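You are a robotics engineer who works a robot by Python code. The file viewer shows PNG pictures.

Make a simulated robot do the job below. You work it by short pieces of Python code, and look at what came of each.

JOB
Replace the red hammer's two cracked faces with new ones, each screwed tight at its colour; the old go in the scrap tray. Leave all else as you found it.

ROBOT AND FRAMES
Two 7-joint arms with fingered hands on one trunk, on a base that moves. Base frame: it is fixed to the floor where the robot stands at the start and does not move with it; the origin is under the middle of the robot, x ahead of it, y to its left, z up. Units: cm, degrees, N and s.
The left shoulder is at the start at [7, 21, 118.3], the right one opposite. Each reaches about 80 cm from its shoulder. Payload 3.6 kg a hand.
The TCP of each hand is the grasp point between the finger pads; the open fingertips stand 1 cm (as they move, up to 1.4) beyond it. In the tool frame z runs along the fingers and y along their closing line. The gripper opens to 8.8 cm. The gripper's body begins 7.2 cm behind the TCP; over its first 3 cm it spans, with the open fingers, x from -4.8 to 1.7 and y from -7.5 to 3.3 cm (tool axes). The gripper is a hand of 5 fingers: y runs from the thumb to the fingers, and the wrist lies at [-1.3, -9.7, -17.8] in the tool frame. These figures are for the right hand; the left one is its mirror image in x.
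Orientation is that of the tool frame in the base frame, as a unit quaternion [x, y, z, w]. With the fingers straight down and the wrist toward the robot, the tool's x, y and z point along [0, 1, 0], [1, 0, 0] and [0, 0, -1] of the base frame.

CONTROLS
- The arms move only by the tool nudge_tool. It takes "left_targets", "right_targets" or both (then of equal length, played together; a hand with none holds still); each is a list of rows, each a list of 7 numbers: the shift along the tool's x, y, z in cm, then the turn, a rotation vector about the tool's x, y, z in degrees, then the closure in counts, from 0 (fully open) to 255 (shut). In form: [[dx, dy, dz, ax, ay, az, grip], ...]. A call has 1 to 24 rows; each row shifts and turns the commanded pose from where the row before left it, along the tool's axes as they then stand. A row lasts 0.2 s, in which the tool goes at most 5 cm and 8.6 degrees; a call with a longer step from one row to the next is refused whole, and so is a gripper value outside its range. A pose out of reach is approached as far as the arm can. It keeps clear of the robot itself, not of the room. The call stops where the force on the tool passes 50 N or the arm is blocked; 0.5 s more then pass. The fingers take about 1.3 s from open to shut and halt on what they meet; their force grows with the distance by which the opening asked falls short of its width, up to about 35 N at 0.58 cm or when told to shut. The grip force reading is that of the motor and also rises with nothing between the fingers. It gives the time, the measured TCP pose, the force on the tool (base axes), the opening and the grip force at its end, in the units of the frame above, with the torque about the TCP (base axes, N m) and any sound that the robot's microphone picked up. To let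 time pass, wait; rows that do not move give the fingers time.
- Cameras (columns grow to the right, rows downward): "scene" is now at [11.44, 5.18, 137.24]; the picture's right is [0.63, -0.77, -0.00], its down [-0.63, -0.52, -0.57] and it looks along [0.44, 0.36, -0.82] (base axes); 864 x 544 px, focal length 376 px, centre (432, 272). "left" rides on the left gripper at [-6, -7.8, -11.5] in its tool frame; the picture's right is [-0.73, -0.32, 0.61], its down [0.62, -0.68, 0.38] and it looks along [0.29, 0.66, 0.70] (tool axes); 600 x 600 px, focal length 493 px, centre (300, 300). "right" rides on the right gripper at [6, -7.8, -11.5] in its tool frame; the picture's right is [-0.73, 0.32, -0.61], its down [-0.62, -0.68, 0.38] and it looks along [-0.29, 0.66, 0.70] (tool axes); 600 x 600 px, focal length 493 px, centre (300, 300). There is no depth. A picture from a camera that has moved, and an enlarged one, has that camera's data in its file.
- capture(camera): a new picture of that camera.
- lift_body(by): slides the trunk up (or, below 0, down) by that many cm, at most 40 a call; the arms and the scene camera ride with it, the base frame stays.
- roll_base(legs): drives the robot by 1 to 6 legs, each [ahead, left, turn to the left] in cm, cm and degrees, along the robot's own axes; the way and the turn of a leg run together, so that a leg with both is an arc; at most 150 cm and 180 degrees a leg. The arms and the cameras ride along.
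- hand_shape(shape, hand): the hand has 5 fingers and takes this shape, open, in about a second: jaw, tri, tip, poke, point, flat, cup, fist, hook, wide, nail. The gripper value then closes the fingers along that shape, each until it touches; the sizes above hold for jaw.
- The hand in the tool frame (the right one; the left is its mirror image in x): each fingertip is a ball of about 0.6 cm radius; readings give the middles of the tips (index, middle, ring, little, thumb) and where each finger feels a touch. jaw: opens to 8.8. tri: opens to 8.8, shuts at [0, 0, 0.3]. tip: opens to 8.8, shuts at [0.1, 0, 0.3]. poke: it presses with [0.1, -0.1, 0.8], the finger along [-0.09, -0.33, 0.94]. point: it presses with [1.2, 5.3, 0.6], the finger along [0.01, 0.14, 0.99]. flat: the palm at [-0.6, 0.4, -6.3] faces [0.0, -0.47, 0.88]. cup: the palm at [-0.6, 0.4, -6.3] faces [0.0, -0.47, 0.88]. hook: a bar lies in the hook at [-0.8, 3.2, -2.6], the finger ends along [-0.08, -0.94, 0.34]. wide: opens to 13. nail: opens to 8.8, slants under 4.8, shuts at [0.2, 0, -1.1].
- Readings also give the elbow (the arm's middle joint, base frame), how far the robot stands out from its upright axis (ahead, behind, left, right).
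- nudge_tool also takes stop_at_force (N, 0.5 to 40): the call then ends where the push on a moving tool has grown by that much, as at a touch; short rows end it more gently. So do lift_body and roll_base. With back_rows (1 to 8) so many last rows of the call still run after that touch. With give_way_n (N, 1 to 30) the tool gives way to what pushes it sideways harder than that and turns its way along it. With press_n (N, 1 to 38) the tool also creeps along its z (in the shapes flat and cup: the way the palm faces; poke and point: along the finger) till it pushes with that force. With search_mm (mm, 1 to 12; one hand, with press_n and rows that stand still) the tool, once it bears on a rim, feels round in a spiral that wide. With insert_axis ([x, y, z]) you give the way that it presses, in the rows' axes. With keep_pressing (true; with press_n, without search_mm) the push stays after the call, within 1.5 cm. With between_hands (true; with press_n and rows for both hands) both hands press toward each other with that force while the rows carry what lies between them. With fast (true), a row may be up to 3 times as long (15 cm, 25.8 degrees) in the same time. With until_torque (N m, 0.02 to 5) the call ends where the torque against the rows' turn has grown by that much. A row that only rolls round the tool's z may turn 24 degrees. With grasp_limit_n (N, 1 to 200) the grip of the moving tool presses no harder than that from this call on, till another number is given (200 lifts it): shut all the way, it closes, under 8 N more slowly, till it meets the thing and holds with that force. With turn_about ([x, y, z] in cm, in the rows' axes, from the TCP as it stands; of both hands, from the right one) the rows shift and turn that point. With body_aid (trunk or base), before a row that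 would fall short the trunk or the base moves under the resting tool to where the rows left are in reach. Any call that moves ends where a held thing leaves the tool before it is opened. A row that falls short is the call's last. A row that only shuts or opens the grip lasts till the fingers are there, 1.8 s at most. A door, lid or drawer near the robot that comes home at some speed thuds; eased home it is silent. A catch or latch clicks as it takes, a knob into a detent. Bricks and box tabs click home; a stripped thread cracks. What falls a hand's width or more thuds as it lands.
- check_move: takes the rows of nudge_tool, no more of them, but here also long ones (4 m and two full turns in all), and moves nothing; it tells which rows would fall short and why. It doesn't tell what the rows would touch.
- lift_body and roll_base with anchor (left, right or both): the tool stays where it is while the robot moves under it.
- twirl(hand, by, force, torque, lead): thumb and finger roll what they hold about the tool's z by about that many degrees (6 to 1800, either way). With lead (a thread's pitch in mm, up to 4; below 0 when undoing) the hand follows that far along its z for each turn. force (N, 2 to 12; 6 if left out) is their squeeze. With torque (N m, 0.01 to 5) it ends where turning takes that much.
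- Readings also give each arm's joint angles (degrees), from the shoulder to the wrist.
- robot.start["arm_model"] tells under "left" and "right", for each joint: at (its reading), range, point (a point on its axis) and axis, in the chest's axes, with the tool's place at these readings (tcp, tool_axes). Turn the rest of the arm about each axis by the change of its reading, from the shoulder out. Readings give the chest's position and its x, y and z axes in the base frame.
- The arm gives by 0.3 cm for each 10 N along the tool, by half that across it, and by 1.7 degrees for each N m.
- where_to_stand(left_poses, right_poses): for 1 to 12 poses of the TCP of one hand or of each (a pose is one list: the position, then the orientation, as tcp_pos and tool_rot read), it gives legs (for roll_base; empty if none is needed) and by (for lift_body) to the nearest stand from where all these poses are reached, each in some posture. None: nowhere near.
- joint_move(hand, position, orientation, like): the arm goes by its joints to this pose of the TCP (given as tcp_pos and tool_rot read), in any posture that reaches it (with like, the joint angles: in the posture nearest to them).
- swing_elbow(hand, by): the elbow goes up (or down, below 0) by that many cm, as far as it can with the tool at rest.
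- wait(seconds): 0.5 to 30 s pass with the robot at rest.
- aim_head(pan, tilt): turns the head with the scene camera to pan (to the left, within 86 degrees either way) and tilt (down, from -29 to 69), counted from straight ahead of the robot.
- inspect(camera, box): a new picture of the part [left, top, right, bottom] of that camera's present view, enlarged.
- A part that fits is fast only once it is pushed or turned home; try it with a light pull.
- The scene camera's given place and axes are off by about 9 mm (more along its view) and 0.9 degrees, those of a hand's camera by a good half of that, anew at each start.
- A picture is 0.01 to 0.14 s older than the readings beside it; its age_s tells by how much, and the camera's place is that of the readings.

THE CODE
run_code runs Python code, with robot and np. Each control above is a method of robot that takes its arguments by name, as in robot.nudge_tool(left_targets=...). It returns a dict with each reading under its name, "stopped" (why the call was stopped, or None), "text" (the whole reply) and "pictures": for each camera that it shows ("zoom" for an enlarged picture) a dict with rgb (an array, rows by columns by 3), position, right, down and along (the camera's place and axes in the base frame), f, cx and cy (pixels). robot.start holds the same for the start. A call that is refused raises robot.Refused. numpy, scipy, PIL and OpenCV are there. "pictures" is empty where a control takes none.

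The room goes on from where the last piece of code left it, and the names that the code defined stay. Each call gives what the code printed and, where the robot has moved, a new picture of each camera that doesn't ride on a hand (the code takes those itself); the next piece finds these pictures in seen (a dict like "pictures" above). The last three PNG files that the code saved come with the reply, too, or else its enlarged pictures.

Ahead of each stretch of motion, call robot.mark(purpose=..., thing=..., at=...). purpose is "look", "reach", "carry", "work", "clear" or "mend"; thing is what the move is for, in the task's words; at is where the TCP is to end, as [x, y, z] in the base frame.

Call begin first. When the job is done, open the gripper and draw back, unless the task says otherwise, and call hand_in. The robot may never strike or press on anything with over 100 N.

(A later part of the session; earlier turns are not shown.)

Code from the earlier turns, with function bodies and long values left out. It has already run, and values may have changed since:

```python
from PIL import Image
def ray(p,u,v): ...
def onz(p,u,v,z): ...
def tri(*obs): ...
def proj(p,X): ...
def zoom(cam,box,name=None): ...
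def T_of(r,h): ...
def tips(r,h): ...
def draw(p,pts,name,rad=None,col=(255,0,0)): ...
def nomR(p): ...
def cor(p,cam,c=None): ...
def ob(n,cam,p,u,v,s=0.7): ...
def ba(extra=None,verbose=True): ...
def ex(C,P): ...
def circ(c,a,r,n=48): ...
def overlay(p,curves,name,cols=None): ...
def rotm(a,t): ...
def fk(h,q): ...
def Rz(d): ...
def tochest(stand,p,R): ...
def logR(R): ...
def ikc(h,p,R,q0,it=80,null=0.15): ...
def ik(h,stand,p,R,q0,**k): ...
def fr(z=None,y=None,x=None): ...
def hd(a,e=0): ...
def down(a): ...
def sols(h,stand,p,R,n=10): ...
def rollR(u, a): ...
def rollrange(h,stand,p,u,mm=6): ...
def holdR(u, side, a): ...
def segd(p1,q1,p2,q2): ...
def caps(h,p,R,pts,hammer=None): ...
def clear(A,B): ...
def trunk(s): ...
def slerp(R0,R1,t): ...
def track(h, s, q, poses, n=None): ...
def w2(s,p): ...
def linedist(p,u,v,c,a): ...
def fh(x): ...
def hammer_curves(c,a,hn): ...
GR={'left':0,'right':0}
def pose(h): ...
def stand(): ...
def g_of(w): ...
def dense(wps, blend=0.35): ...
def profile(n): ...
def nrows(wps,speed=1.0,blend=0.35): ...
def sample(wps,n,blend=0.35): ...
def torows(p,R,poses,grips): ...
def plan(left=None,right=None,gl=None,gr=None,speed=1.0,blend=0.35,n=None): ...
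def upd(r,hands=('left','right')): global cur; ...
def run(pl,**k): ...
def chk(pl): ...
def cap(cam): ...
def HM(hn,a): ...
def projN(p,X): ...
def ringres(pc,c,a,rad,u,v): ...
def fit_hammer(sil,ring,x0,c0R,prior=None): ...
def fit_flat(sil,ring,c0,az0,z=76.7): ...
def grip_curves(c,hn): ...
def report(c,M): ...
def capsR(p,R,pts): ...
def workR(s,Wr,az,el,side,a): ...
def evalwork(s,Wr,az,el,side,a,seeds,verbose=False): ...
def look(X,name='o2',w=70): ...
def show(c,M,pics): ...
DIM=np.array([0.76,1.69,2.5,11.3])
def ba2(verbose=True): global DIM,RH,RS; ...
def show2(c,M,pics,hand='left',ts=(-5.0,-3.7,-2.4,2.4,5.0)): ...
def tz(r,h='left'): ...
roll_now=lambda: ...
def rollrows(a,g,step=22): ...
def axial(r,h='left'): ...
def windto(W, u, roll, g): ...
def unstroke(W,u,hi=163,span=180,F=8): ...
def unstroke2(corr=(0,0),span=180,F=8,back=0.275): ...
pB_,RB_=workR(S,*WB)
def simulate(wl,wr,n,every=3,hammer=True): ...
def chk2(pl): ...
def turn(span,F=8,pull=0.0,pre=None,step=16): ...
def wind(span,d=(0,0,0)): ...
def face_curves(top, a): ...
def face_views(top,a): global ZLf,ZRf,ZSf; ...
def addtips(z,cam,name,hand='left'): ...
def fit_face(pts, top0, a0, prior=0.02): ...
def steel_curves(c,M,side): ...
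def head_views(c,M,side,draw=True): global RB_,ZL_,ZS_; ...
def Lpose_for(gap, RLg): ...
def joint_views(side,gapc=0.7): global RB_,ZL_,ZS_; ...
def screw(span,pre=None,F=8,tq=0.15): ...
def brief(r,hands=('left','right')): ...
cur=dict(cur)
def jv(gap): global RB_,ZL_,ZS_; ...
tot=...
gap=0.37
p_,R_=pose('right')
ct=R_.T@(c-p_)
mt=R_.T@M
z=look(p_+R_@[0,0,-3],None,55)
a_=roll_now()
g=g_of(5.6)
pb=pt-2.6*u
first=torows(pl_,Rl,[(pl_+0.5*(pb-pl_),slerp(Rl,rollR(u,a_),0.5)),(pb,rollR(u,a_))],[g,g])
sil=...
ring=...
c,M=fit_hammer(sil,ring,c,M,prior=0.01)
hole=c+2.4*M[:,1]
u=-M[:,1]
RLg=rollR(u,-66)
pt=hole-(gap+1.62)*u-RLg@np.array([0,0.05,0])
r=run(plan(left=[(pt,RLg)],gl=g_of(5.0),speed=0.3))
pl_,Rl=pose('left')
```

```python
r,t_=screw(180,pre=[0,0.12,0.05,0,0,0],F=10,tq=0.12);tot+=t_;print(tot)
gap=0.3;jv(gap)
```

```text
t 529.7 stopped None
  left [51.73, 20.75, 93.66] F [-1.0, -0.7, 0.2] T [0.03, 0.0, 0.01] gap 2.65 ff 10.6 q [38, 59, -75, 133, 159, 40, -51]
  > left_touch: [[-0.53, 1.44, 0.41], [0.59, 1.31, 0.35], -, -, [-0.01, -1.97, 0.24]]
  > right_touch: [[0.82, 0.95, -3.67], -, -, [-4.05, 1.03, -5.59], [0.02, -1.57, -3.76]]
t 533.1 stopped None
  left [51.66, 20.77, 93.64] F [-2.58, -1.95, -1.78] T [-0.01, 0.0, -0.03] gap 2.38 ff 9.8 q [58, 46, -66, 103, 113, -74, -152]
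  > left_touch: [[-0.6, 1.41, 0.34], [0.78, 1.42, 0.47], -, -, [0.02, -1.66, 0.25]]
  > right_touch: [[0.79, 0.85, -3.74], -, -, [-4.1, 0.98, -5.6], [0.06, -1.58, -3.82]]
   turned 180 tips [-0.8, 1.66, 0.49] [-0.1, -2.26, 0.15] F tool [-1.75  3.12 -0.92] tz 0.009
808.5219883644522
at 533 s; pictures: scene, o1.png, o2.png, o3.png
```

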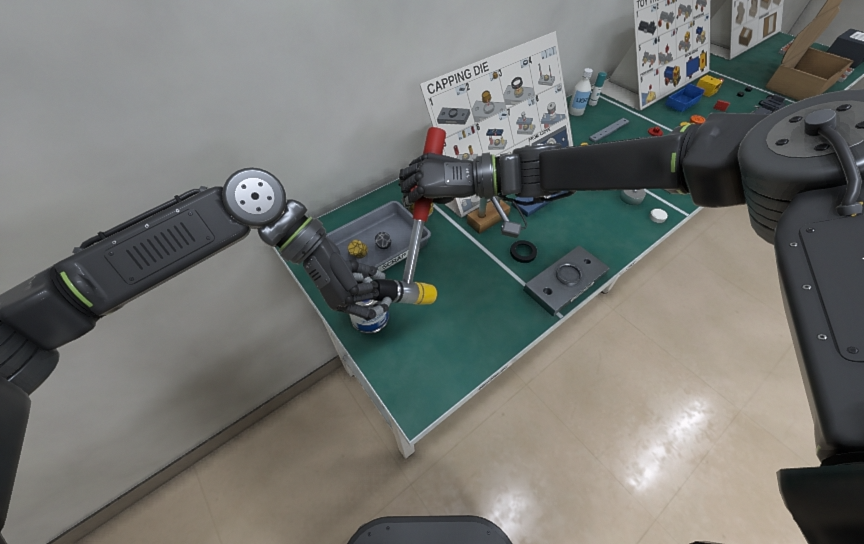

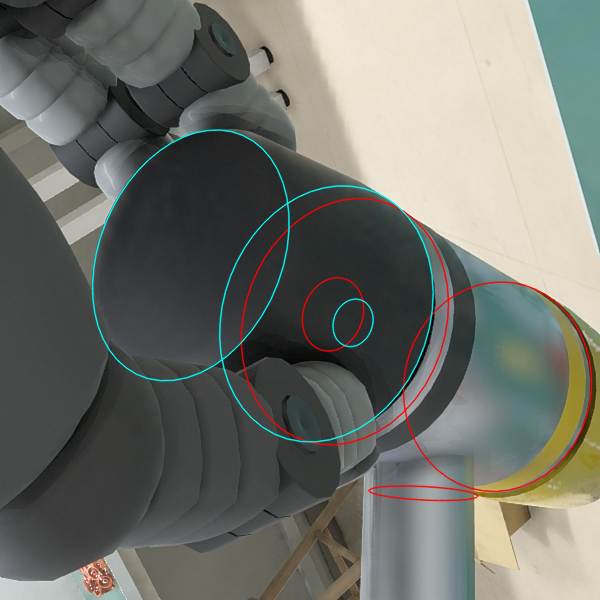

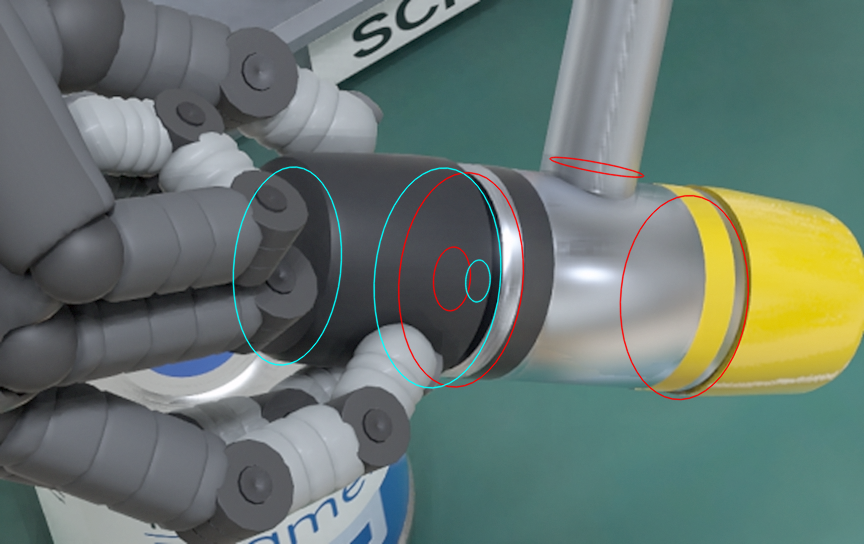

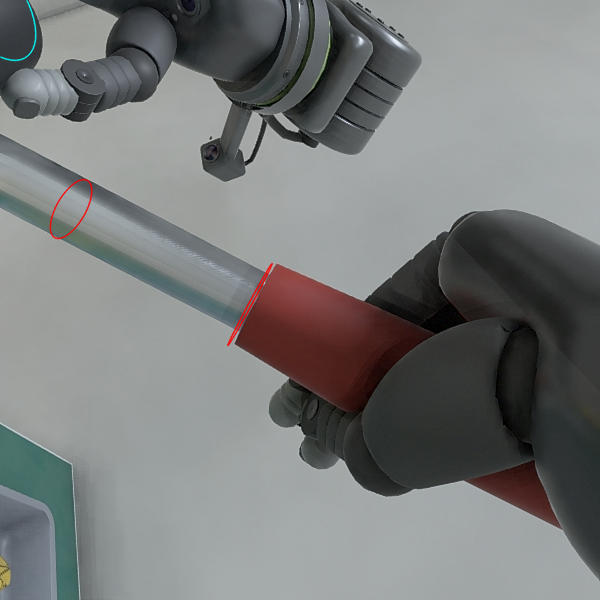

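```python
def stroke(span=180,dz=0.075,k=0.03,F_=10,tq=0.12):
    global r,tot
    F=axial(r);a_=roll_now();g=g_of(5.0)
    r=run({'left_targets':[[float(k*F[0]),float(k*F[1]),dz,0,0,0,g]]+rollrows(-66-a_,g)})
    r=run({'left_targets':[[0,0,0,0,0,0,255]]},grasp_limit_n=F_)
    T=r.get('left_touch');ok=T is not None and all(T[i] is not None for i in (0,1,4))
    if not ok or np.linalg.norm(axial(r))>4.5:print('CHECK',T,axial(r));return False
    a0=roll_now()
    r=run({'left_targets':rollrows(span,255,16)+[[0,0,0,0,0,0,255]]*2},until_torque=tq)
    t_=(roll_now()-a0)%360;tot+=t_
    print('   turned',round(t_),'total',round(tot),'F tool',axial(r),'tz',tz(r))
    return not r['stopped'] and np.linalg.norm(axial(r))<5.5
for k_ in range(2):
    if not stroke():break
gap=max(0,0.62-tot/360*0.15);jv(gap)
```

```text
t 535.8 stopped None
  left [51.74, 20.72, 93.6] F [0.0, 0.3, 0.6] T [0.04, -0.02, 0.03] gap 5.08 ff 0.1 q [29, 57, -66, 132, 162, 38, -57]
  > right_touch: [[0.82, 0.89, -3.72], -, -, [-4.15, 1.05, -5.69], [0.11, -1.6, -3.73]]
t 537.4 stopped None
  left [51.72, 20.76, 93.63] F [-0.01, 0.19, -0.06] T [-0.02, -0.01, 0.02] gap 2.51 ff 9.1 q [29, 57, -66, 132, 162, 38, -57]
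  > left_touch: [[-0.59, 1.4, 0.46], [0.51, 1.44, 0.32], -, -, [0.0, -1.76, 0.34]]
  > right_touch: [[0.85, 0.86, -3.79], -, -, [-4.11, 0.97, -5.57], [0.08, -1.6, -3.81]]
t 540.9 stopped None
  left [51.74, 20.68, 93.59] F [-1.45, -1.58, -1.15] T [-0.11, 0.05, 0.0] gap 2.4 ff 10.4 q [59, 46, -68, 103, 114, -73, -152]
  > left_touch: [[-0.7, 1.51, 0.39], [0.65, 1.36, 0.48], -, -, [0.09, -1.69, 0.29]]
  > right_touch: [[0.79, 0.86, -3.73], -, -, [-4.16, 1.02, -5.65], [0.15, -1.63, -3.8]]
   turned 180 total 988 F tool [-0.89  2.22 -0.43] tz -0.092
t 543.6 stopped None
  left [51.71, 20.6, 93.32] F [-0.3, -0.3, -0.4] T [-0.01, 0.0, 0.03] gap 5.08 ff 0.0 q [26, 56, -62, 132, 164, 37, -61]
  > right_touch: [[0.82, 0.88, -3.7], -, -, [-4.1, 0.98, -5.59], [0.13, -1.61, -3.77]]
t 545.6 stopped None
  left [51.75, 20.59, 93.33] F [0.25, 0.28, 0.18] T [-0.01, -0.03, 0.01] gap 2.69 ff 10.1 q [26, 56, -62, 133, 164, 37, -61]
  > left_touch: [[-0.53, 1.63, 0.29], [0.67, 1.41, 0.34], -, -, [-0.16, -1.69, 0.24]]
  > right_touch: [[0.78, 0.85, -3.72], -, -, [-4.02, 1.01, -5.54], [-0.03, -1.82, -4.2]]
t 549.1 stopped None
  left [51.82, 20.73, 93.39] F [1.25, 0.52, 1.35] T [-0.03, -0.01, -0.02] gap 2.66 ff 9.6 q [59, 46, -67, 103, 114, -73, -152]
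  > left_touch: [[-0.6, 1.46, 0.34], [0.6, 1.36, 0.38], -, -, [-0.02, -1.68, 0.28]]
  > right_touch: [[0.81, 0.84, -3.73], -, -, [-4.06, 0.97, -5.64], [0.09, -1.58, -3.8]]
   turned 180 total 1168 F tool [ 1.4  -1.28  0.21] tz -0.012
at 549 s; pictures: scene, o1.png, o2.png, o3.png
```

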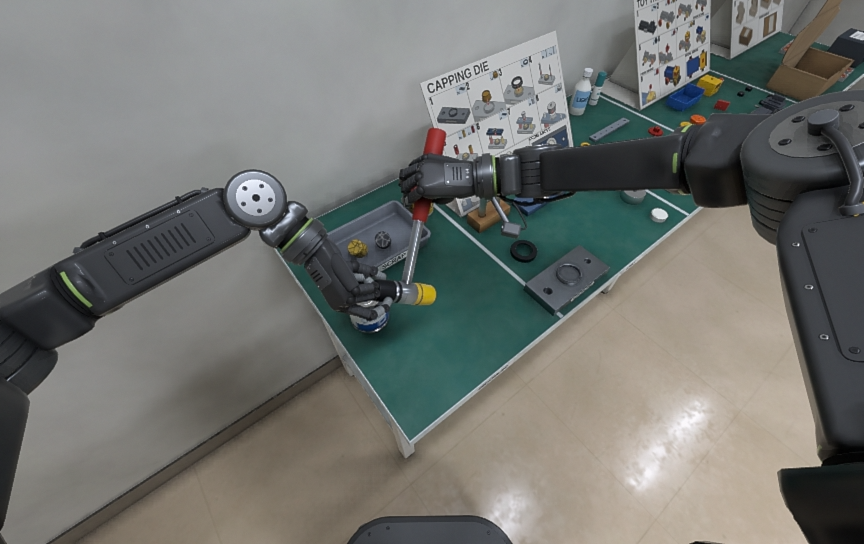

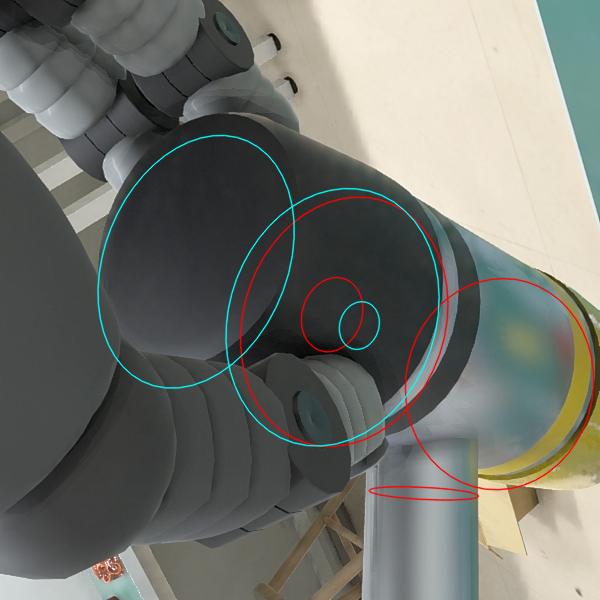

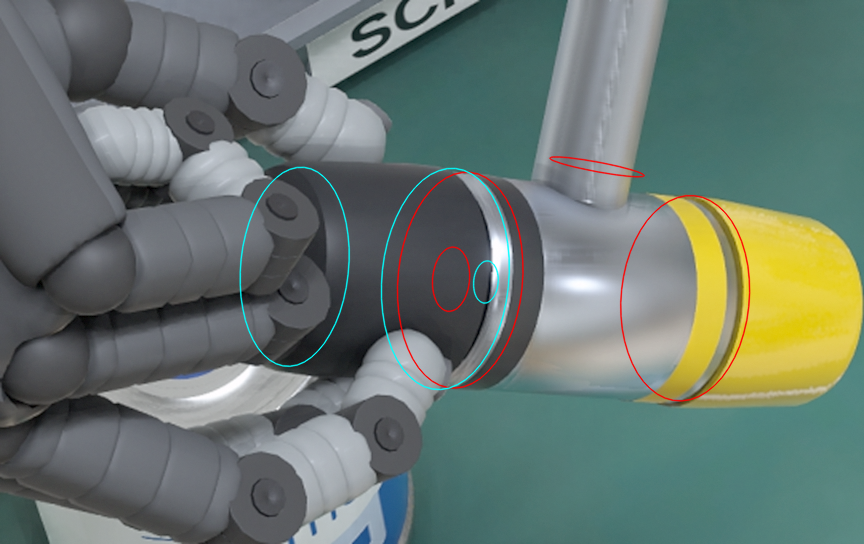

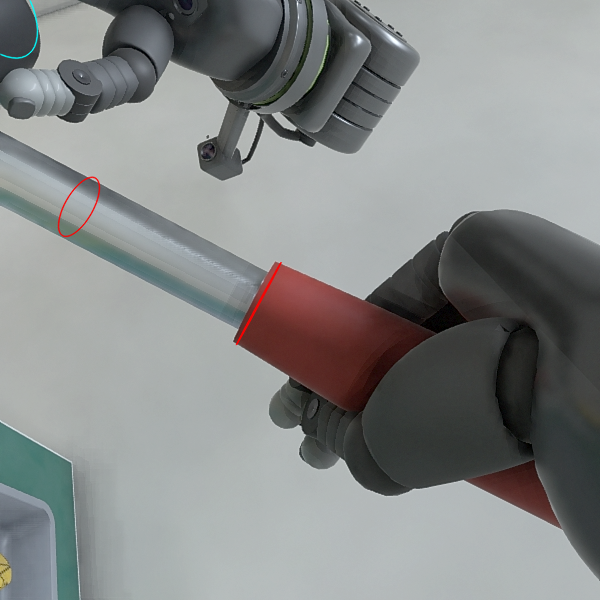

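```python
for k_ in range(2):
    if not stroke(k=0.025):break
gap=max(0,0.62-tot/360*0.15);jv(gap)
print(r['stopped'],roll_now())
```

```text
t 552.9 stopped None
  left [52.03, 20.61, 93.39] F [0.1, 0.0, 0.2] T [0.0, 0.02, -0.02] gap 4.97 ff 0.0 q [27, 56, -63, 132, 162, 38, -60]
  > right_touch: [[0.84, 0.9, -3.67], -, -, [-4.1, 1.02, -5.55], [-0.07, -1.78, -4.22]]
t 554.7 stopped None
  left [52.02, 20.62, 93.37] F [0.31, 0.19, 0.05] T [0.0, -0.01, 0.0] gap 2.66 ff 9.9 q [27, 56, -63, 132, 162, 37, -60]
  > left_touch: [[-0.61, 1.51, 0.29], [0.58, 1.46, 0.4], -, -, [-0.05, -1.76, 0.33]]
  > right_touch: [[0.8, 0.87, -3.69], -, -, [-4.14, 0.99, -5.59], [0.04, -1.78, -4.34]]
t 558.5 stopped None
  left [51.82, 20.68, 93.53] F [0.73, -0.26, -0.62] T [-0.07, 0.06, -0.06] gap 2.59 ff 9.8 q [58, 46, -66, 103, 112, -73, -152]
  > left_touch: [[-0.59, 1.5, 0.4], [0.62, 1.54, 0.43], -, -, [0.06, -1.68, 0.24]]
  > right_touch: [[0.77, 0.92, -3.7], -, -, [-4.13, 0.94, -5.68], [0.04, -1.61, -3.9]]
   turned 180 total 1348 F tool [0.01 0.22 0.97] tz -0.026
t 562.3 stopped None
  left [51.91, 20.64, 93.23] F [-0.1, -0.4, 0.2] T [-0.02, 0.01, 0.0] gap 5.09 ff 0.1 q [28, 56, -64, 132, 162, 38, -59]
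  > right_touch: [[0.84, 0.9, -3.66], -, -, [-4.08, 0.94, -5.63], [0.05, -1.58, -3.76]]
t 564.1 stopped None
  left [51.92, 20.66, 93.25] F [0.17, 0.22, 0.07] T [-0.01, -0.02, 0.01] gap 2.6 ff 7.4 q [28, 56, -64, 132, 162, 37, -59]
  > left_touch: [[-0.72, 1.5, 0.35], [0.66, 1.29, 0.37], -, -, [-0.08, -1.82, 0.21]]
  > right_touch: [[0.85, 0.95, -3.7], -, -, [-4.08, 0.96, -5.67], [0.07, -1.61, -3.83]]
t 567.4 stopped None
  left [51.9, 20.51, 93.51] F [1.17, -0.31, 0.68] T [-0.05, 0.03, 0.0] gap 2.48 ff 6.8 q [58, 46, -67, 103, 113, -73, -152]
  > left_touch: [[-0.69, 1.4, 0.46], [0.63, 1.2, 0.45], -, -, [-0.09, -1.72, 0.32]]
  > right_touch: [[0.81, 0.89, -3.65], -, -, [-4.11, 1.06, -5.58], [-0.07, -1.85, -4.18]]
   turned 180 total 1528 F tool [ 1.22 -0.3   0.58] tz -0.043
None 114.26190551907224
at 567 s; pictures: scene, o1.png, o2.png, o3.png
```

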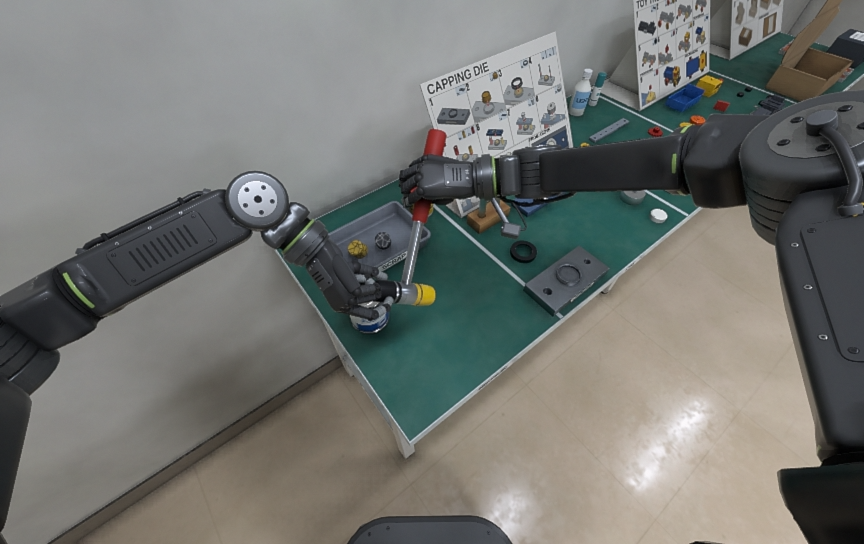

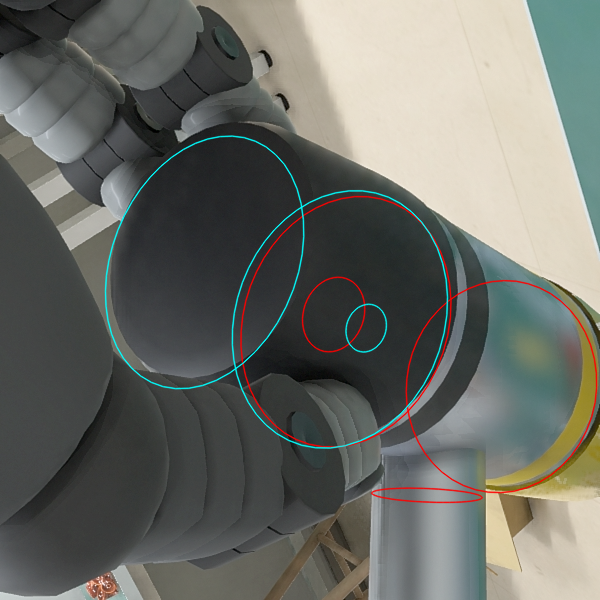

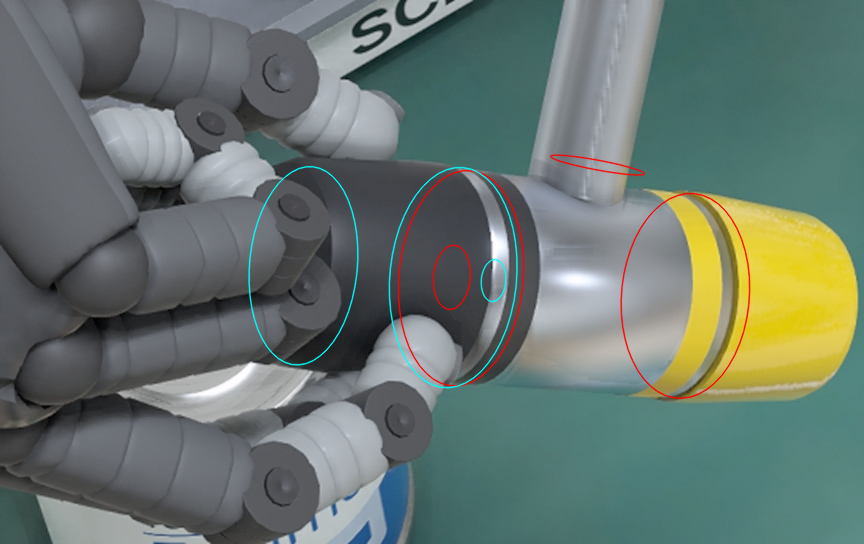

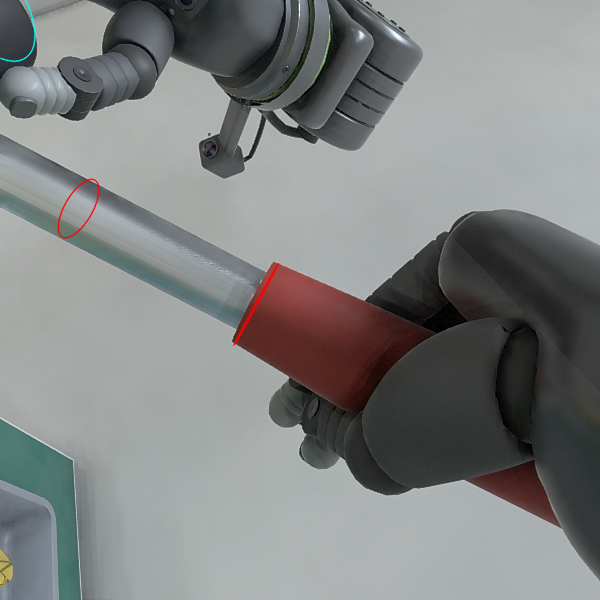

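```python
F=axial(r);a_=roll_now();g=g_of(5.0)
r=run({'left_targets':[[float(0.025*F[0]),float(0.025*F[1]),0.05,0,0,0,g]]+rollrows(-50-a_,g)})
r=run({'left_targets':[[0,0,0,0,0,0,255]]*3},grasp_limit_n=22)
print(axial(r),tz(r),r['left_fingertips'])
T=r.get('left_touch')
if all(T[i] is not None for i in (0,1,4)) and np.linalg.norm(axial(r))<5:
    a0=roll_now()
    r=run({'left_targets':rollrows(160,255,9)+[[0,0,0,0,0,0,255]]*2},until_torque=0.17)
    t_=(roll_now()-a0)%360;tot+=t_;print('turned',t_,tot,axial(r),tz(r),r['left_fingertips'])
jv(0)
```

```text
t 571.1 stopped None
  left [51.89, 20.67, 93.34] F [-0.1, 0.0, -0.6] T [-0.03, 0.0, 0.03] gap 5.04 ff 0.0 q [24, 57, -60, 128, 151, 23, -62]
  > right_touch: [[0.81, 0.88, -3.58], -, -, [-4.18, 1.0, -5.56], [0.0, -1.73, -4.25]]
t 573.5 stopped None
  left [51.86, 20.71, 93.37] F [-0.04, 0.09, 0.06] T [0.0, -0.04, 0.0] gap 2.23 ff 22.2 q [24, 57, -60, 128, 151, 23, -62]
  > left_touch: [[-0.7, 1.52, 0.3], [0.62, 1.37, 0.28], -, -, [-0.04, -1.76, 0.37]]
  > right_touch: [[0.77, 0.88, -3.59], -, -, [-4.1, 1.01, -5.65], [0.07, -1.77, -4.2]]
[ 0.04  0.08 -0.07] 0.002 [[-0.79, 1.83, 0.26], [0.8, 1.71, 0.34], [2.08, -0.67, -5.27], [2.96, -0.54, -5.81], [-0.06, -1.98, 0.25]]
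t 575.4 stopped stopped in row 7 (left hand): the torque grew by the amount asked; the commanded pose is now the measured one
  left [51.96, 20.77, 93.55] F [1.2, 0.5, 0.3] T [-0.19, -0.07, 0.18] gap 2.14 ff 21.9 q [8, 45, -32, 115, 125, -22, -75]
  > left_touch: [[-0.67, 1.63, 0.49], [0.6, 1.43, 0.63], -, -, [-0.27, -1.54, 0.3]]
  > right_touch: [[0.81, 0.86, -3.62], -, -, [-4.12, 1.03, -5.59], [0.0, -1.8, -4.19]]
turned 40.61111333690173 1569.0136695833326 [0.42 1.   0.77] -0.255 [[-0.76, 1.86, 0.41], [0.93, 1.6, 0.26], [2.13, -0.24, -5.41], [3.05, -0.55, -5.89], [-0.25, -1.93, 0.21]]
at 575 s; pictures: scene, o1.png, o2.png, o3.png
```

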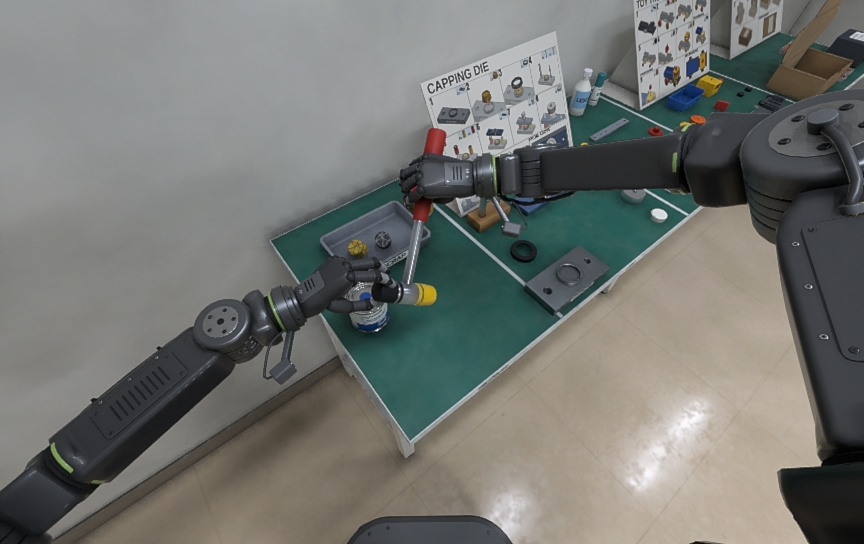

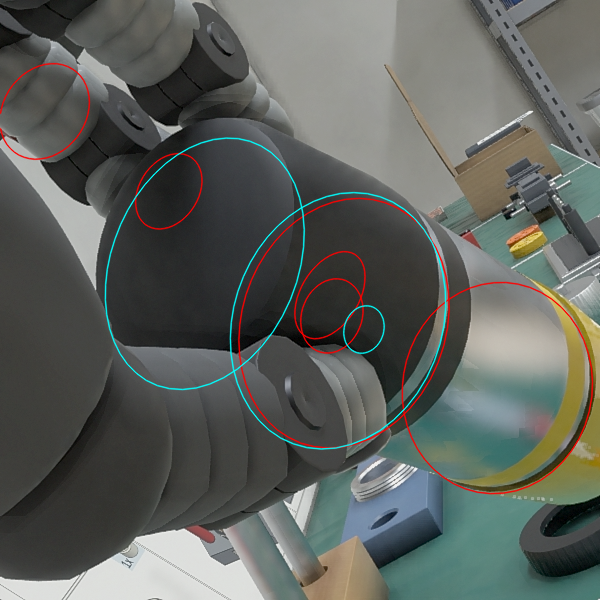

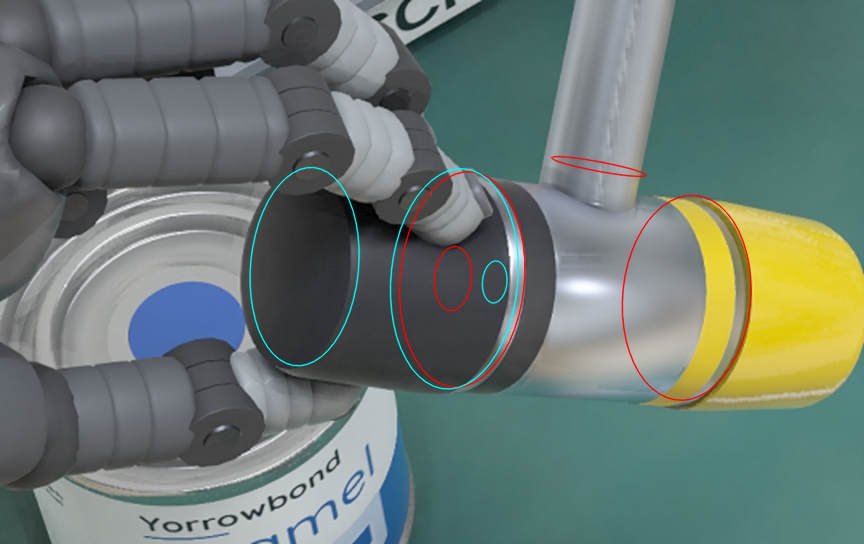

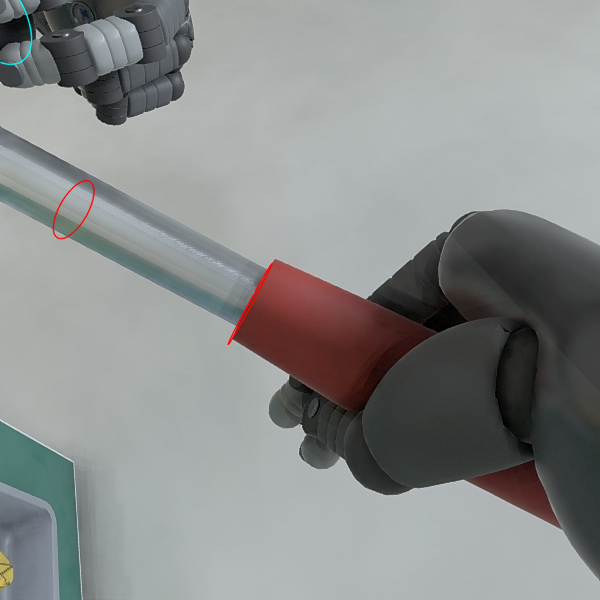

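```python
r=run({'left_targets':[[0,0,0,0,0,0,255]]*3},grasp_limit_n=30)
t0=tz(r);print(t0,axial(r))
r=run({'left_targets':[[0,0,0,0,0,2.0,255]]*14+[[0,0,0,0,0,0,255]]*2},until_torque=round(float(max(0.08,0.47+t0)),2))
print(r['left_fingertips'],axial(r),tz(r),roll_now(),r['right_fingertips'])
jv(0)
```

```text
t 576.0 stopped None
  left [51.88, 20.81, 93.51] F [0.08, 1.19, -0.04] T [-0.24, -0.05, 0.29] gap 2.08 ff 30.0 q [8, 45, -32, 115, 125, -22, -74]
  > left_touch: [[-0.67, 1.55, 0.4], [0.18, 1.46, 0.75], -, -, [-0.32, -1.69, 0.3]]
  > right_touch: [[0.81, 0.86, -3.64], -, -, [-4.14, 0.95, -5.57], [0.01, -1.75, -4.24]]
-0.361 [1.18 0.17 0.03]
t 578.2 stopped stopped in row 7 (left hand): the torque grew by the amount asked; the commanded pose is now the measured one
  left [51.85, 20.85, 93.54] F [-0.1, 0.9, 0.0] T [-0.32, 0.04, 0.22] gap 2.04 ff 29.8 q [9, 42, -29, 111, 126, -34, -84]
  > left_touch: [[-0.69, 1.53, 0.3], [0.41, 1.59, 0.51], -, -, [-0.09, -1.77, 0.34]]
  > right_touch: [[0.8, 0.84, -3.69], -, -, [-4.08, 1.05, -5.64], [0.08, -1.67, -3.75]]
[[-0.76, 1.7, 0.32], [0.48, 1.84, 0.36], [2.13, -0.24, -5.41], [3.05, -0.55, -5.89], [-0.21, -1.97, 0.16]] [ 0.89 -0.13 -0.13] -0.39 2.144448597756843 [[0.56, -0.37, 0.15], [-0.81, -0.99, -0.29], [-2.39, 0.12, -0.27], [-3.44, -0.12, -1.24], [-0.22, 0.23, -0.2]]
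at 578 s; pictures: scene, o1.png, o2.png, o3.png
```

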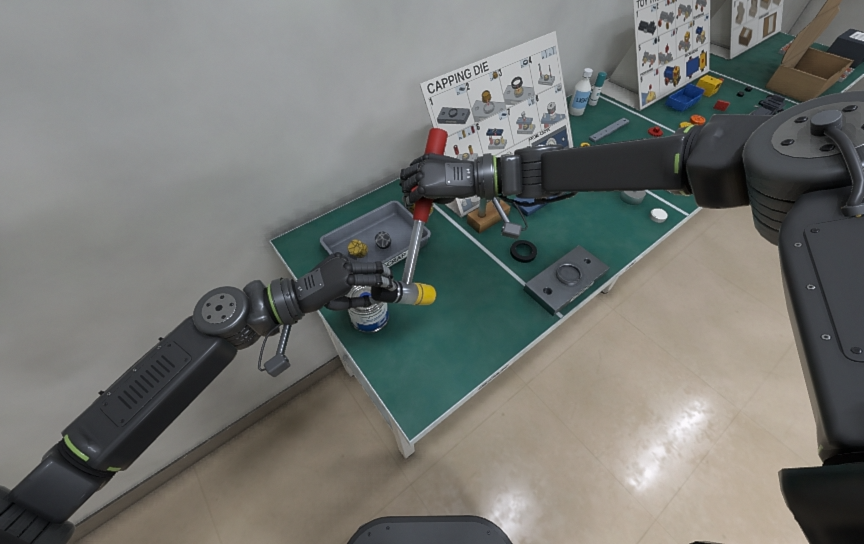

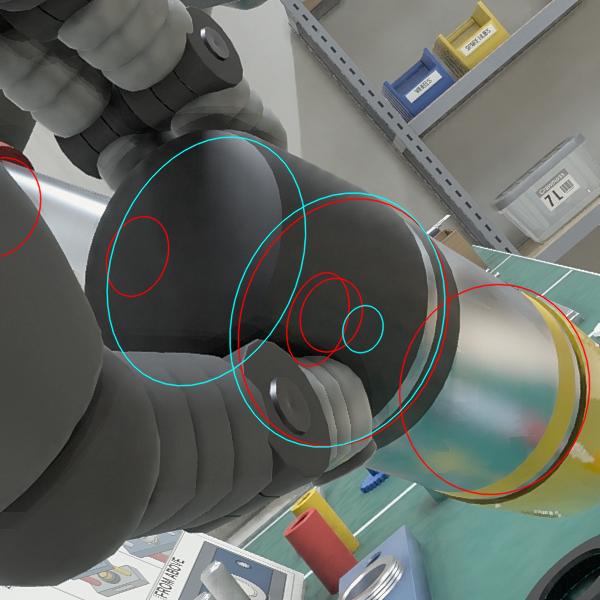

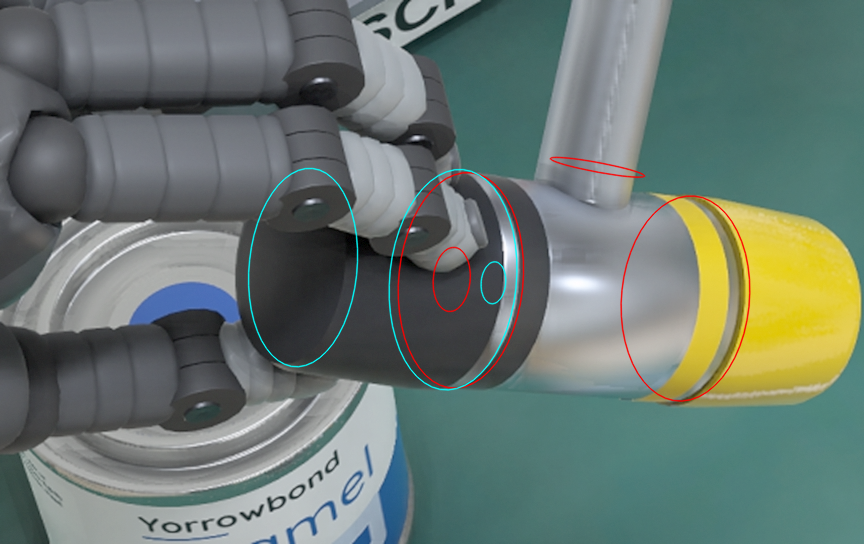

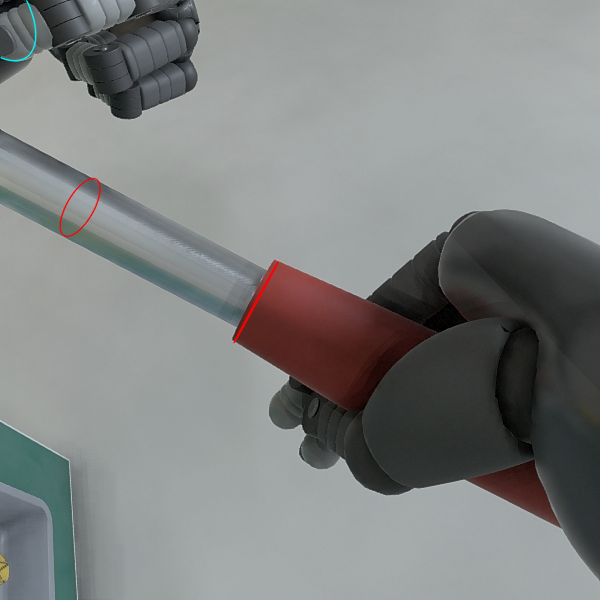

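```python
r=run({'left_targets':[[0,0,0,0,0,1.5,255]]*8+[[0,0,0,0,0,0,255]]*2},until_torque=0.11)
print(r['left_fingertips'],axial(r),tz(r),roll_now(),r['right_fingertips'])
jv(0)
```

```text
t 582.0 stopped None
  left [52.03, 20.56, 93.32] F [-2.79, -1.41, 0.07] T [-0.37, 0.03, 0.27] gap 2.04 ff 29.9 q [12, 40, -28, 108, 125, -44, -92]
  > left_touch: [[-0.75, 1.3, 0.3], [0.85, 1.57, 0.46], -, -, [-0.05, -1.75, 0.25]]
  > right_touch: [[0.8, 0.92, -3.58], -, -, [-4.15, 0.98, -5.72], [0.12, -1.6, -3.75]]
[[-0.93, 1.51, 0.29], [0.92, 1.67, 0.33], [2.13, -0.24, -5.41], [3.05, -0.55, -5.89], [-0.02, -1.91, 0.17]] [-1.92 -1.06 -2.23] -0.459 13.907176432711779 [[0.56, -0.37, 0.15], [-0.81, -0.99, -0.29], [-2.39, 0.12, -0.27], [-3.44, -0.12, -1.24], [-0.22, 0.23, -0.2]]
at 582 s; pictures: scene, o1.png, o2.png, o3.png
```

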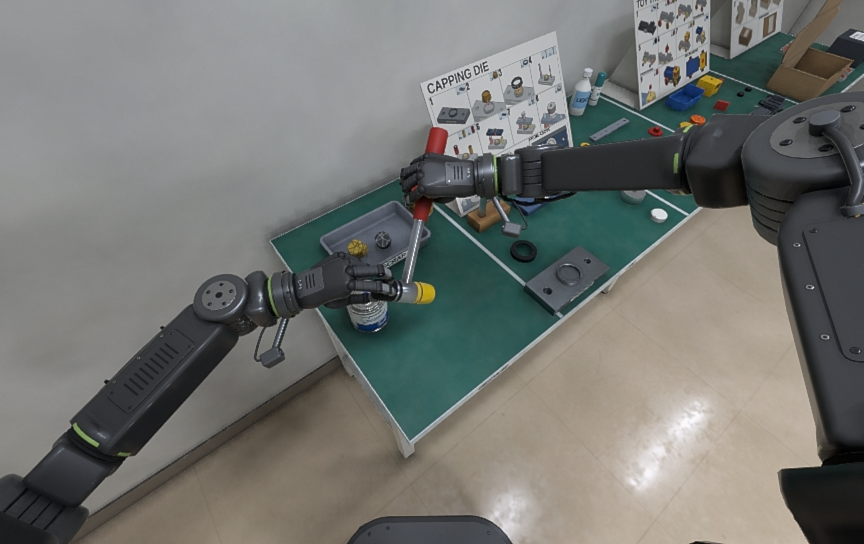

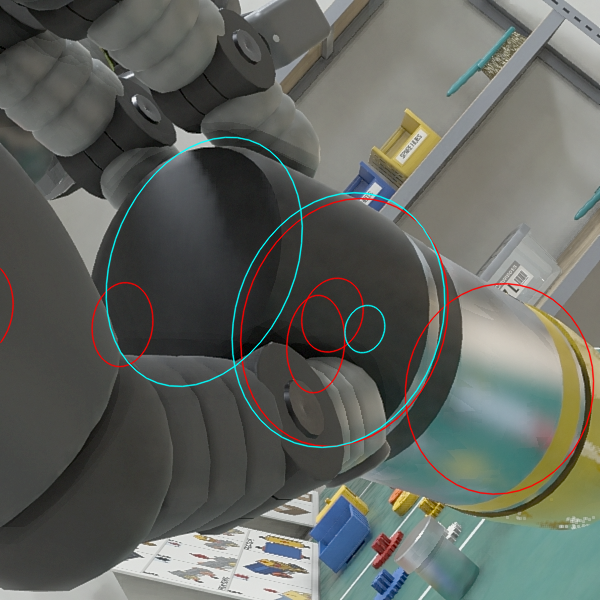

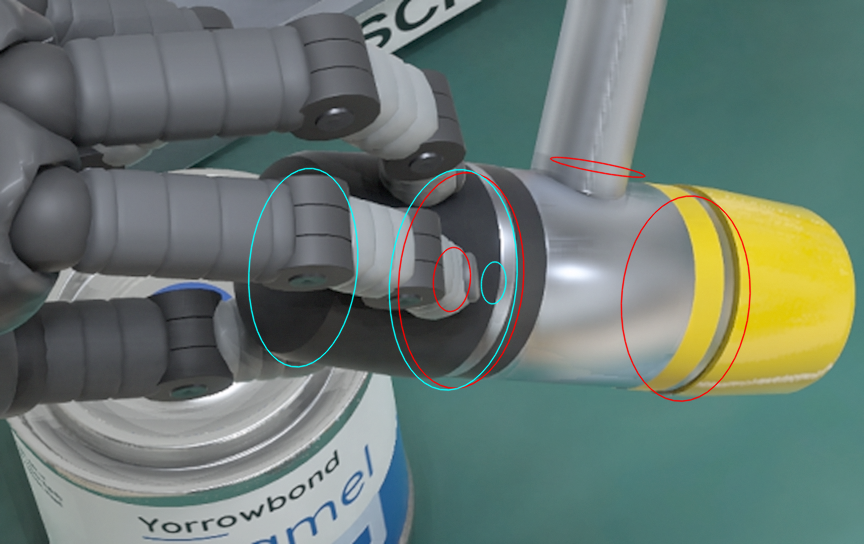

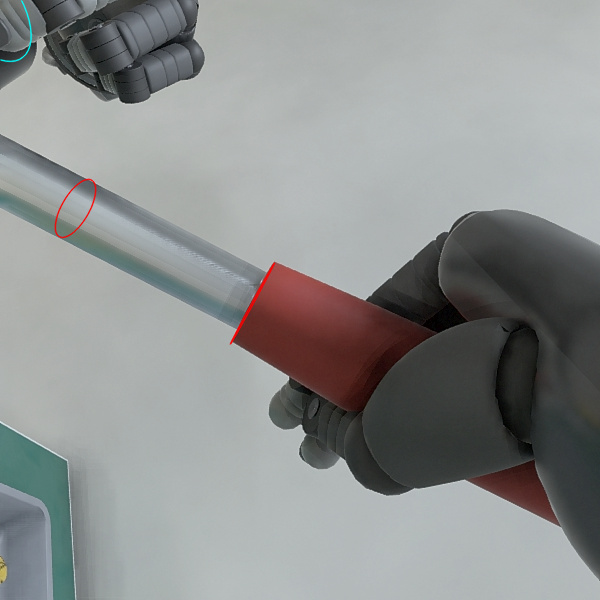

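```python
pl_,Rl=pose('left');pe=pl_-14*u+np.array([-2,0,1.0]);print(pe)
robot.mark(purpose='clear',thing='new black face',at=pe.round(1).tolist())
pl=plan(left=[(pl_-5*u,Rl),(pe,Rl)],gl=[g_of(5.4),g_of(5.4),g_of(6.5),0],speed=0.7)
pl['left_targets']=[[0,0,0,0,0,0,g_of(5.4)]]+pl['left_targets']
t=robot.check_move(**pl)['text'];print(t)
if 'every row is in reach' in t:
    r=run(pl,grasp_limit_n=30)
    jv(0)
```

```text
[ 38.65  21.34 102.44]
every row is in reach
left fingertips at the last pose, as now bent (base frame): [[39.4, 20.1, 103.4], [39.9, 21.8, 104.0], [34.4, 23.8, 106.0], [34.1, 24.9, 106.2], [37.6, 21.9, 100.9]]
t 585.1 stopped None
  left [38.6, 21.54, 102.48] F [0.3, -1.2, -0.3] T [0.0, -0.05, 0.02] gap 8.52 ff 0.1 q [-8, 58, 3, 120, 143, -53, -91]
  > right_touch: [[0.69, 0.91, -3.69], -, -, [-4.11, 1.03, -5.56], [0.04, -1.82, -4.19]]
at 585 s; pictures: scene, o1.png, o2.png, o3.png
```

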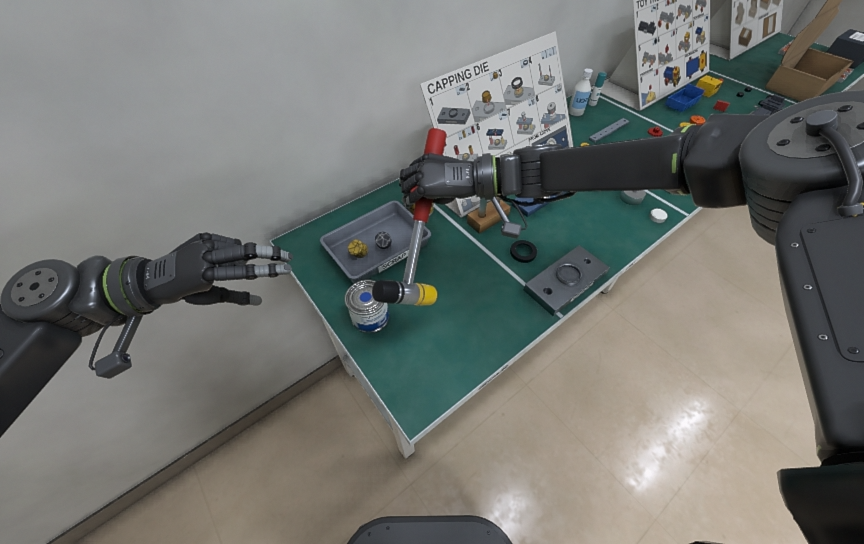

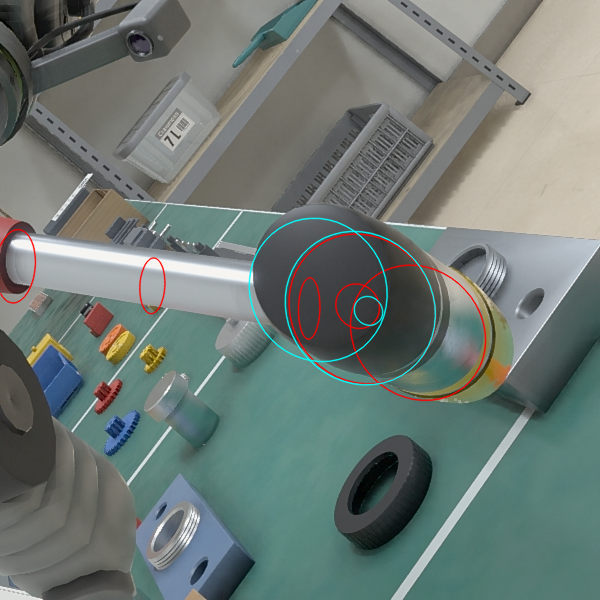

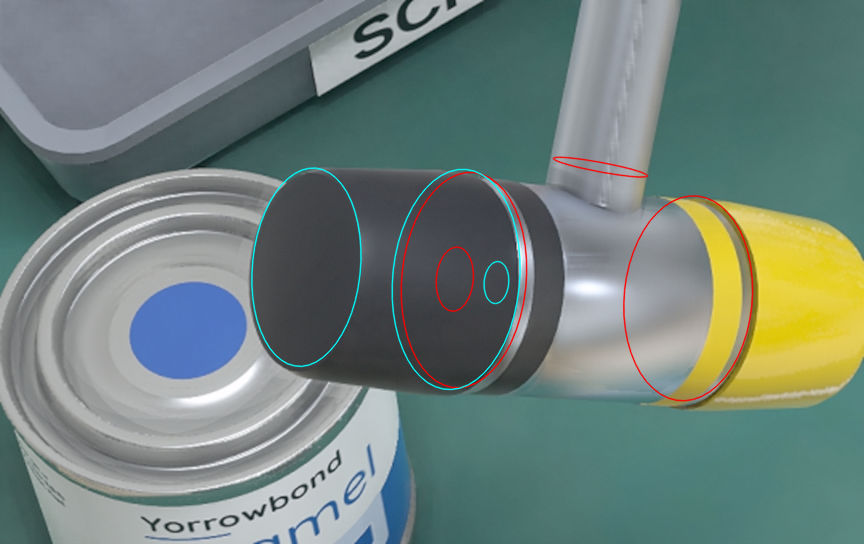

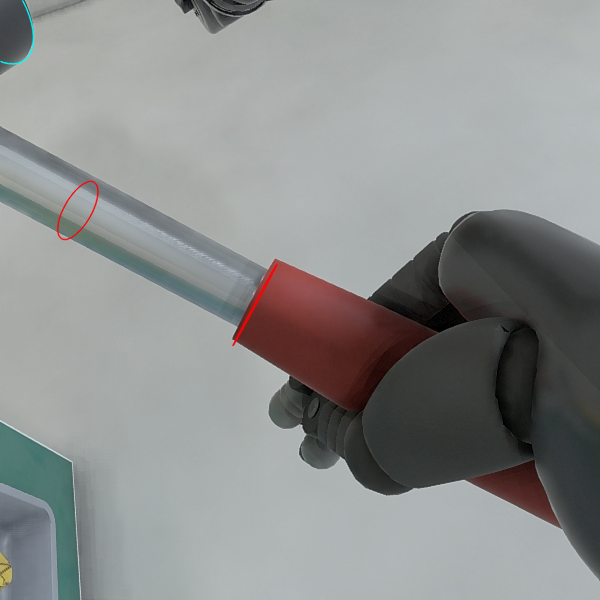

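```python
p_,R_=pose('right');c=c+np.array([0.02,-0.15,0.05]);MT=R_.T@M;CT=R_.T@(c-p_);print(CT,MT.round(2))
TP=np.array(cur['right_fingertips'])
for el in (12,13,14,15,16):
    Md=HM(hd(12,el),hd(102));Rd=Md@MT.T;pd=np.array([54.1,16.3,76.7])-Rd@CT
    print(el,pd.round(2),'tips z',(pd+TP@Rd.T)[:,2].round(2),'toolz',Rd[:,2].round(2),'open tips z',(pd+np.array([[0.5,3,0.3],[-0.9,3,0.3],[-2.3,3,0],[-3.6,3,-1.3],[0,-3,0.2]])@Rd.T)[:,2].round(2))
Md=HM(hd(12,14),hd(102));Rd=Md@MT.T;pd=np.array([54.1,16.3,76.7])-Rd@CT
Rm=slerp(R_,Rd,0.7);wr=[(np.array([54.8,17,88.5])-Rm@CT,Rm),(pd+[0,0,4.0],Rd)]
for q_,Q_ in sample([pose('right')]+wr,10):
    cc=q_+Q_@CT;ax=Q_@MT[:,1];print(q_.round(1),cc.round(1),(cc+5.2*ax).round(1),(cc-5.2*ax).round(1),'tail',(cc+25.5*Q_@MT[:,0]).round(1))
pl=plan(right=wr,speed=0.8);chk(pl)
chk2(plan(right=wr+[(pd,Rd)]))
```

```text
[14.53 -0.41  0.79] [[-0.95 -0.01  0.32]
 [-0.    1.    0.01]
 [-0.32  0.01 -0.95]]
12 [68.2  19.83 75.82] tips z [75.73 76.   75.82 76.59 76.  ] toolz [-0.11 -0.01 -0.99] open tips z [75.62 75.46 75.59 76.74 75.59]
13 [68.21 19.84 76.08] tips z [75.98 76.27 76.11 76.91 76.26] toolz [-0.1  -0.01 -1.  ] open tips z [75.86 75.73 75.89 77.05 75.84]
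14 [68.22 19.84 76.33] tips z [76.22 76.54 76.41 77.23 76.51] toolz [-0.08 -0.01 -1.  ] open tips z [76.11 75.99 76.18 77.37 76.09]
15 [68.22 19.84 76.58] tips z [76.46 76.81 76.7  77.54 76.77] toolz [-0.06 -0.   -1.  ] open tips z [76.35 76.26 76.47 77.69 76.35]
16 [68.22 19.84 76.84] tips z [76.71 77.08 77.   77.86 77.03] toolz [-0.05  0.   -1.  ] open tips z [76.59 76.53 76.77 78.01 76.6 ]
[61.2 31.  98. ] [55.2 19.8 91. ] [51.  20.4 94. ] [59.4 19.1 88. ] tail [ 68.7  34.4 106.9]
[62.1 30.  96.7] [55.  18.8 90.7] [50.9 20.1 93.6] [59.2 17.5 87.8] tail [ 69.9  33.5 105.3]
[63.3 28.8 95.1] [54.8 17.9 90.4] [50.9 20.  93.1] [58.8 15.8 87.7] tail [ 71.5  32.2 103.4]
[64.4 27.6 93.6] [54.7 17.3 90. ] [51.1 20.2 92.4] [58.3 14.5 87.6] tail [ 73.   30.9 101.5]
[65.5 26.3 92. ] [54.6 17.  89.5] [51.4 20.5 91.5] [57.9 13.5 87.4] tail [74.5 29.5 99.5]
[66.5 25.  90.1] [54.6 16.8 88.6] [51.8 20.9 90.2] [57.4 12.8 87. ] tail [75.8 27.9 97.3]
[67.4 23.5 87.7] [54.5 16.7 86.9] [52.3 21.3 88. ] [56.8 12.2 85.8] tail [77.  26.  94.6]
[67.8 21.7 84.1] [54.2 16.5 84. ] [52.6 21.4 84.6] [55.9 11.6 83.4] tail [77.7 23.8 90.8]
[68.1 20.5 81.6] [54.1 16.3 81.8] [52.8 21.4 82. ] [55.4 11.3 81.6] tail [78.1 22.2 88.2]
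[68.2 19.8 80.3] [54.1 16.3 80.7] [53.  21.4 80.7] [55.2 11.2 80.7] tail [78.3 21.4 86.9]
14 rows: every row is in reach
right fingertips at the last pose, as now bent (base frame): [[68.0, 19.3, 80.3], [69.4, 19.0, 80.6], [70.6, 20.4, 80.5], [71.9, 20.4, 81.3], [68.5, 20.0, 80.5]]
13 rows: every row is in reach
at 585 s; pictures: scene
```

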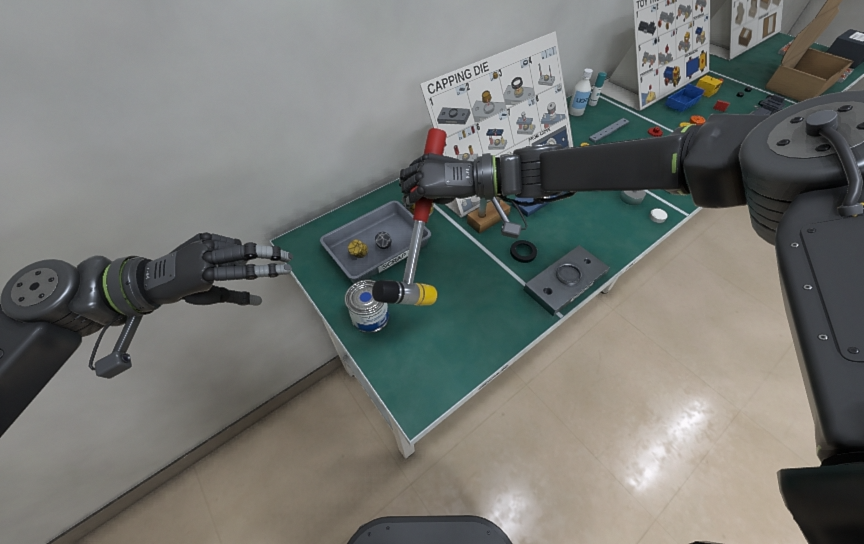

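```python
robot.mark(purpose='carry',thing='red hammer',at=pd.round(1).tolist())
r=run(pl,grasp_limit_n=200)
p_,R_=pose('right');c=p_+R_@CT;M=R_@MT;print(c,M.round(2),r['right_fingertips'])
ZS_=look(c+4*M[:,0],None,70);RB_=cap('right');LB_=cap('left');print(proj(cor(LB_,'left'),c))
uu=np.clip(proj(cor(LB_,'left'),c+3*M[:,0]),130,470);ZL_=zoom('left',[uu[0]-130,uu[1]-130,uu[0]+130,uu[1]+130])
for i,(z,cam) in enumerate(((ZL_,'left'),(ZS_,'scene'),(RB_,'right'))):overlay(cor(z,cam),steel_curves(c,M,1),'o%d'%(i+1))
```

```text
t 588.3 stopped None
  right [68.34, 19.76, 80.56] F [0.3, 0.2, -4.4] T [0.1, -0.29, 0.0] gap 0.0 ff 35.1 q [84, 40, -118, 101, -132, 27, -129]
  > right_touch: [[0.87, 0.91, -3.76], -, -, [-4.11, 0.98, -5.64], [0.14, -1.6, -3.8]]
[54.24 16.15 80.84] [[ 0.95 -0.21 -0.24]
 [ 0.21  0.98 -0.05]
 [ 0.25 -0.01  0.97]] [[0.56, -0.37, 0.15], [-0.81, -0.99, -0.29], [-2.39, 0.12, -0.27], [-3.47, -0.16, -1.18], [-0.22, 0.23, -0.2]]
[732.19 552.24]
at 588 s; pictures: scene, o1.png, o2.png, o3.png
```

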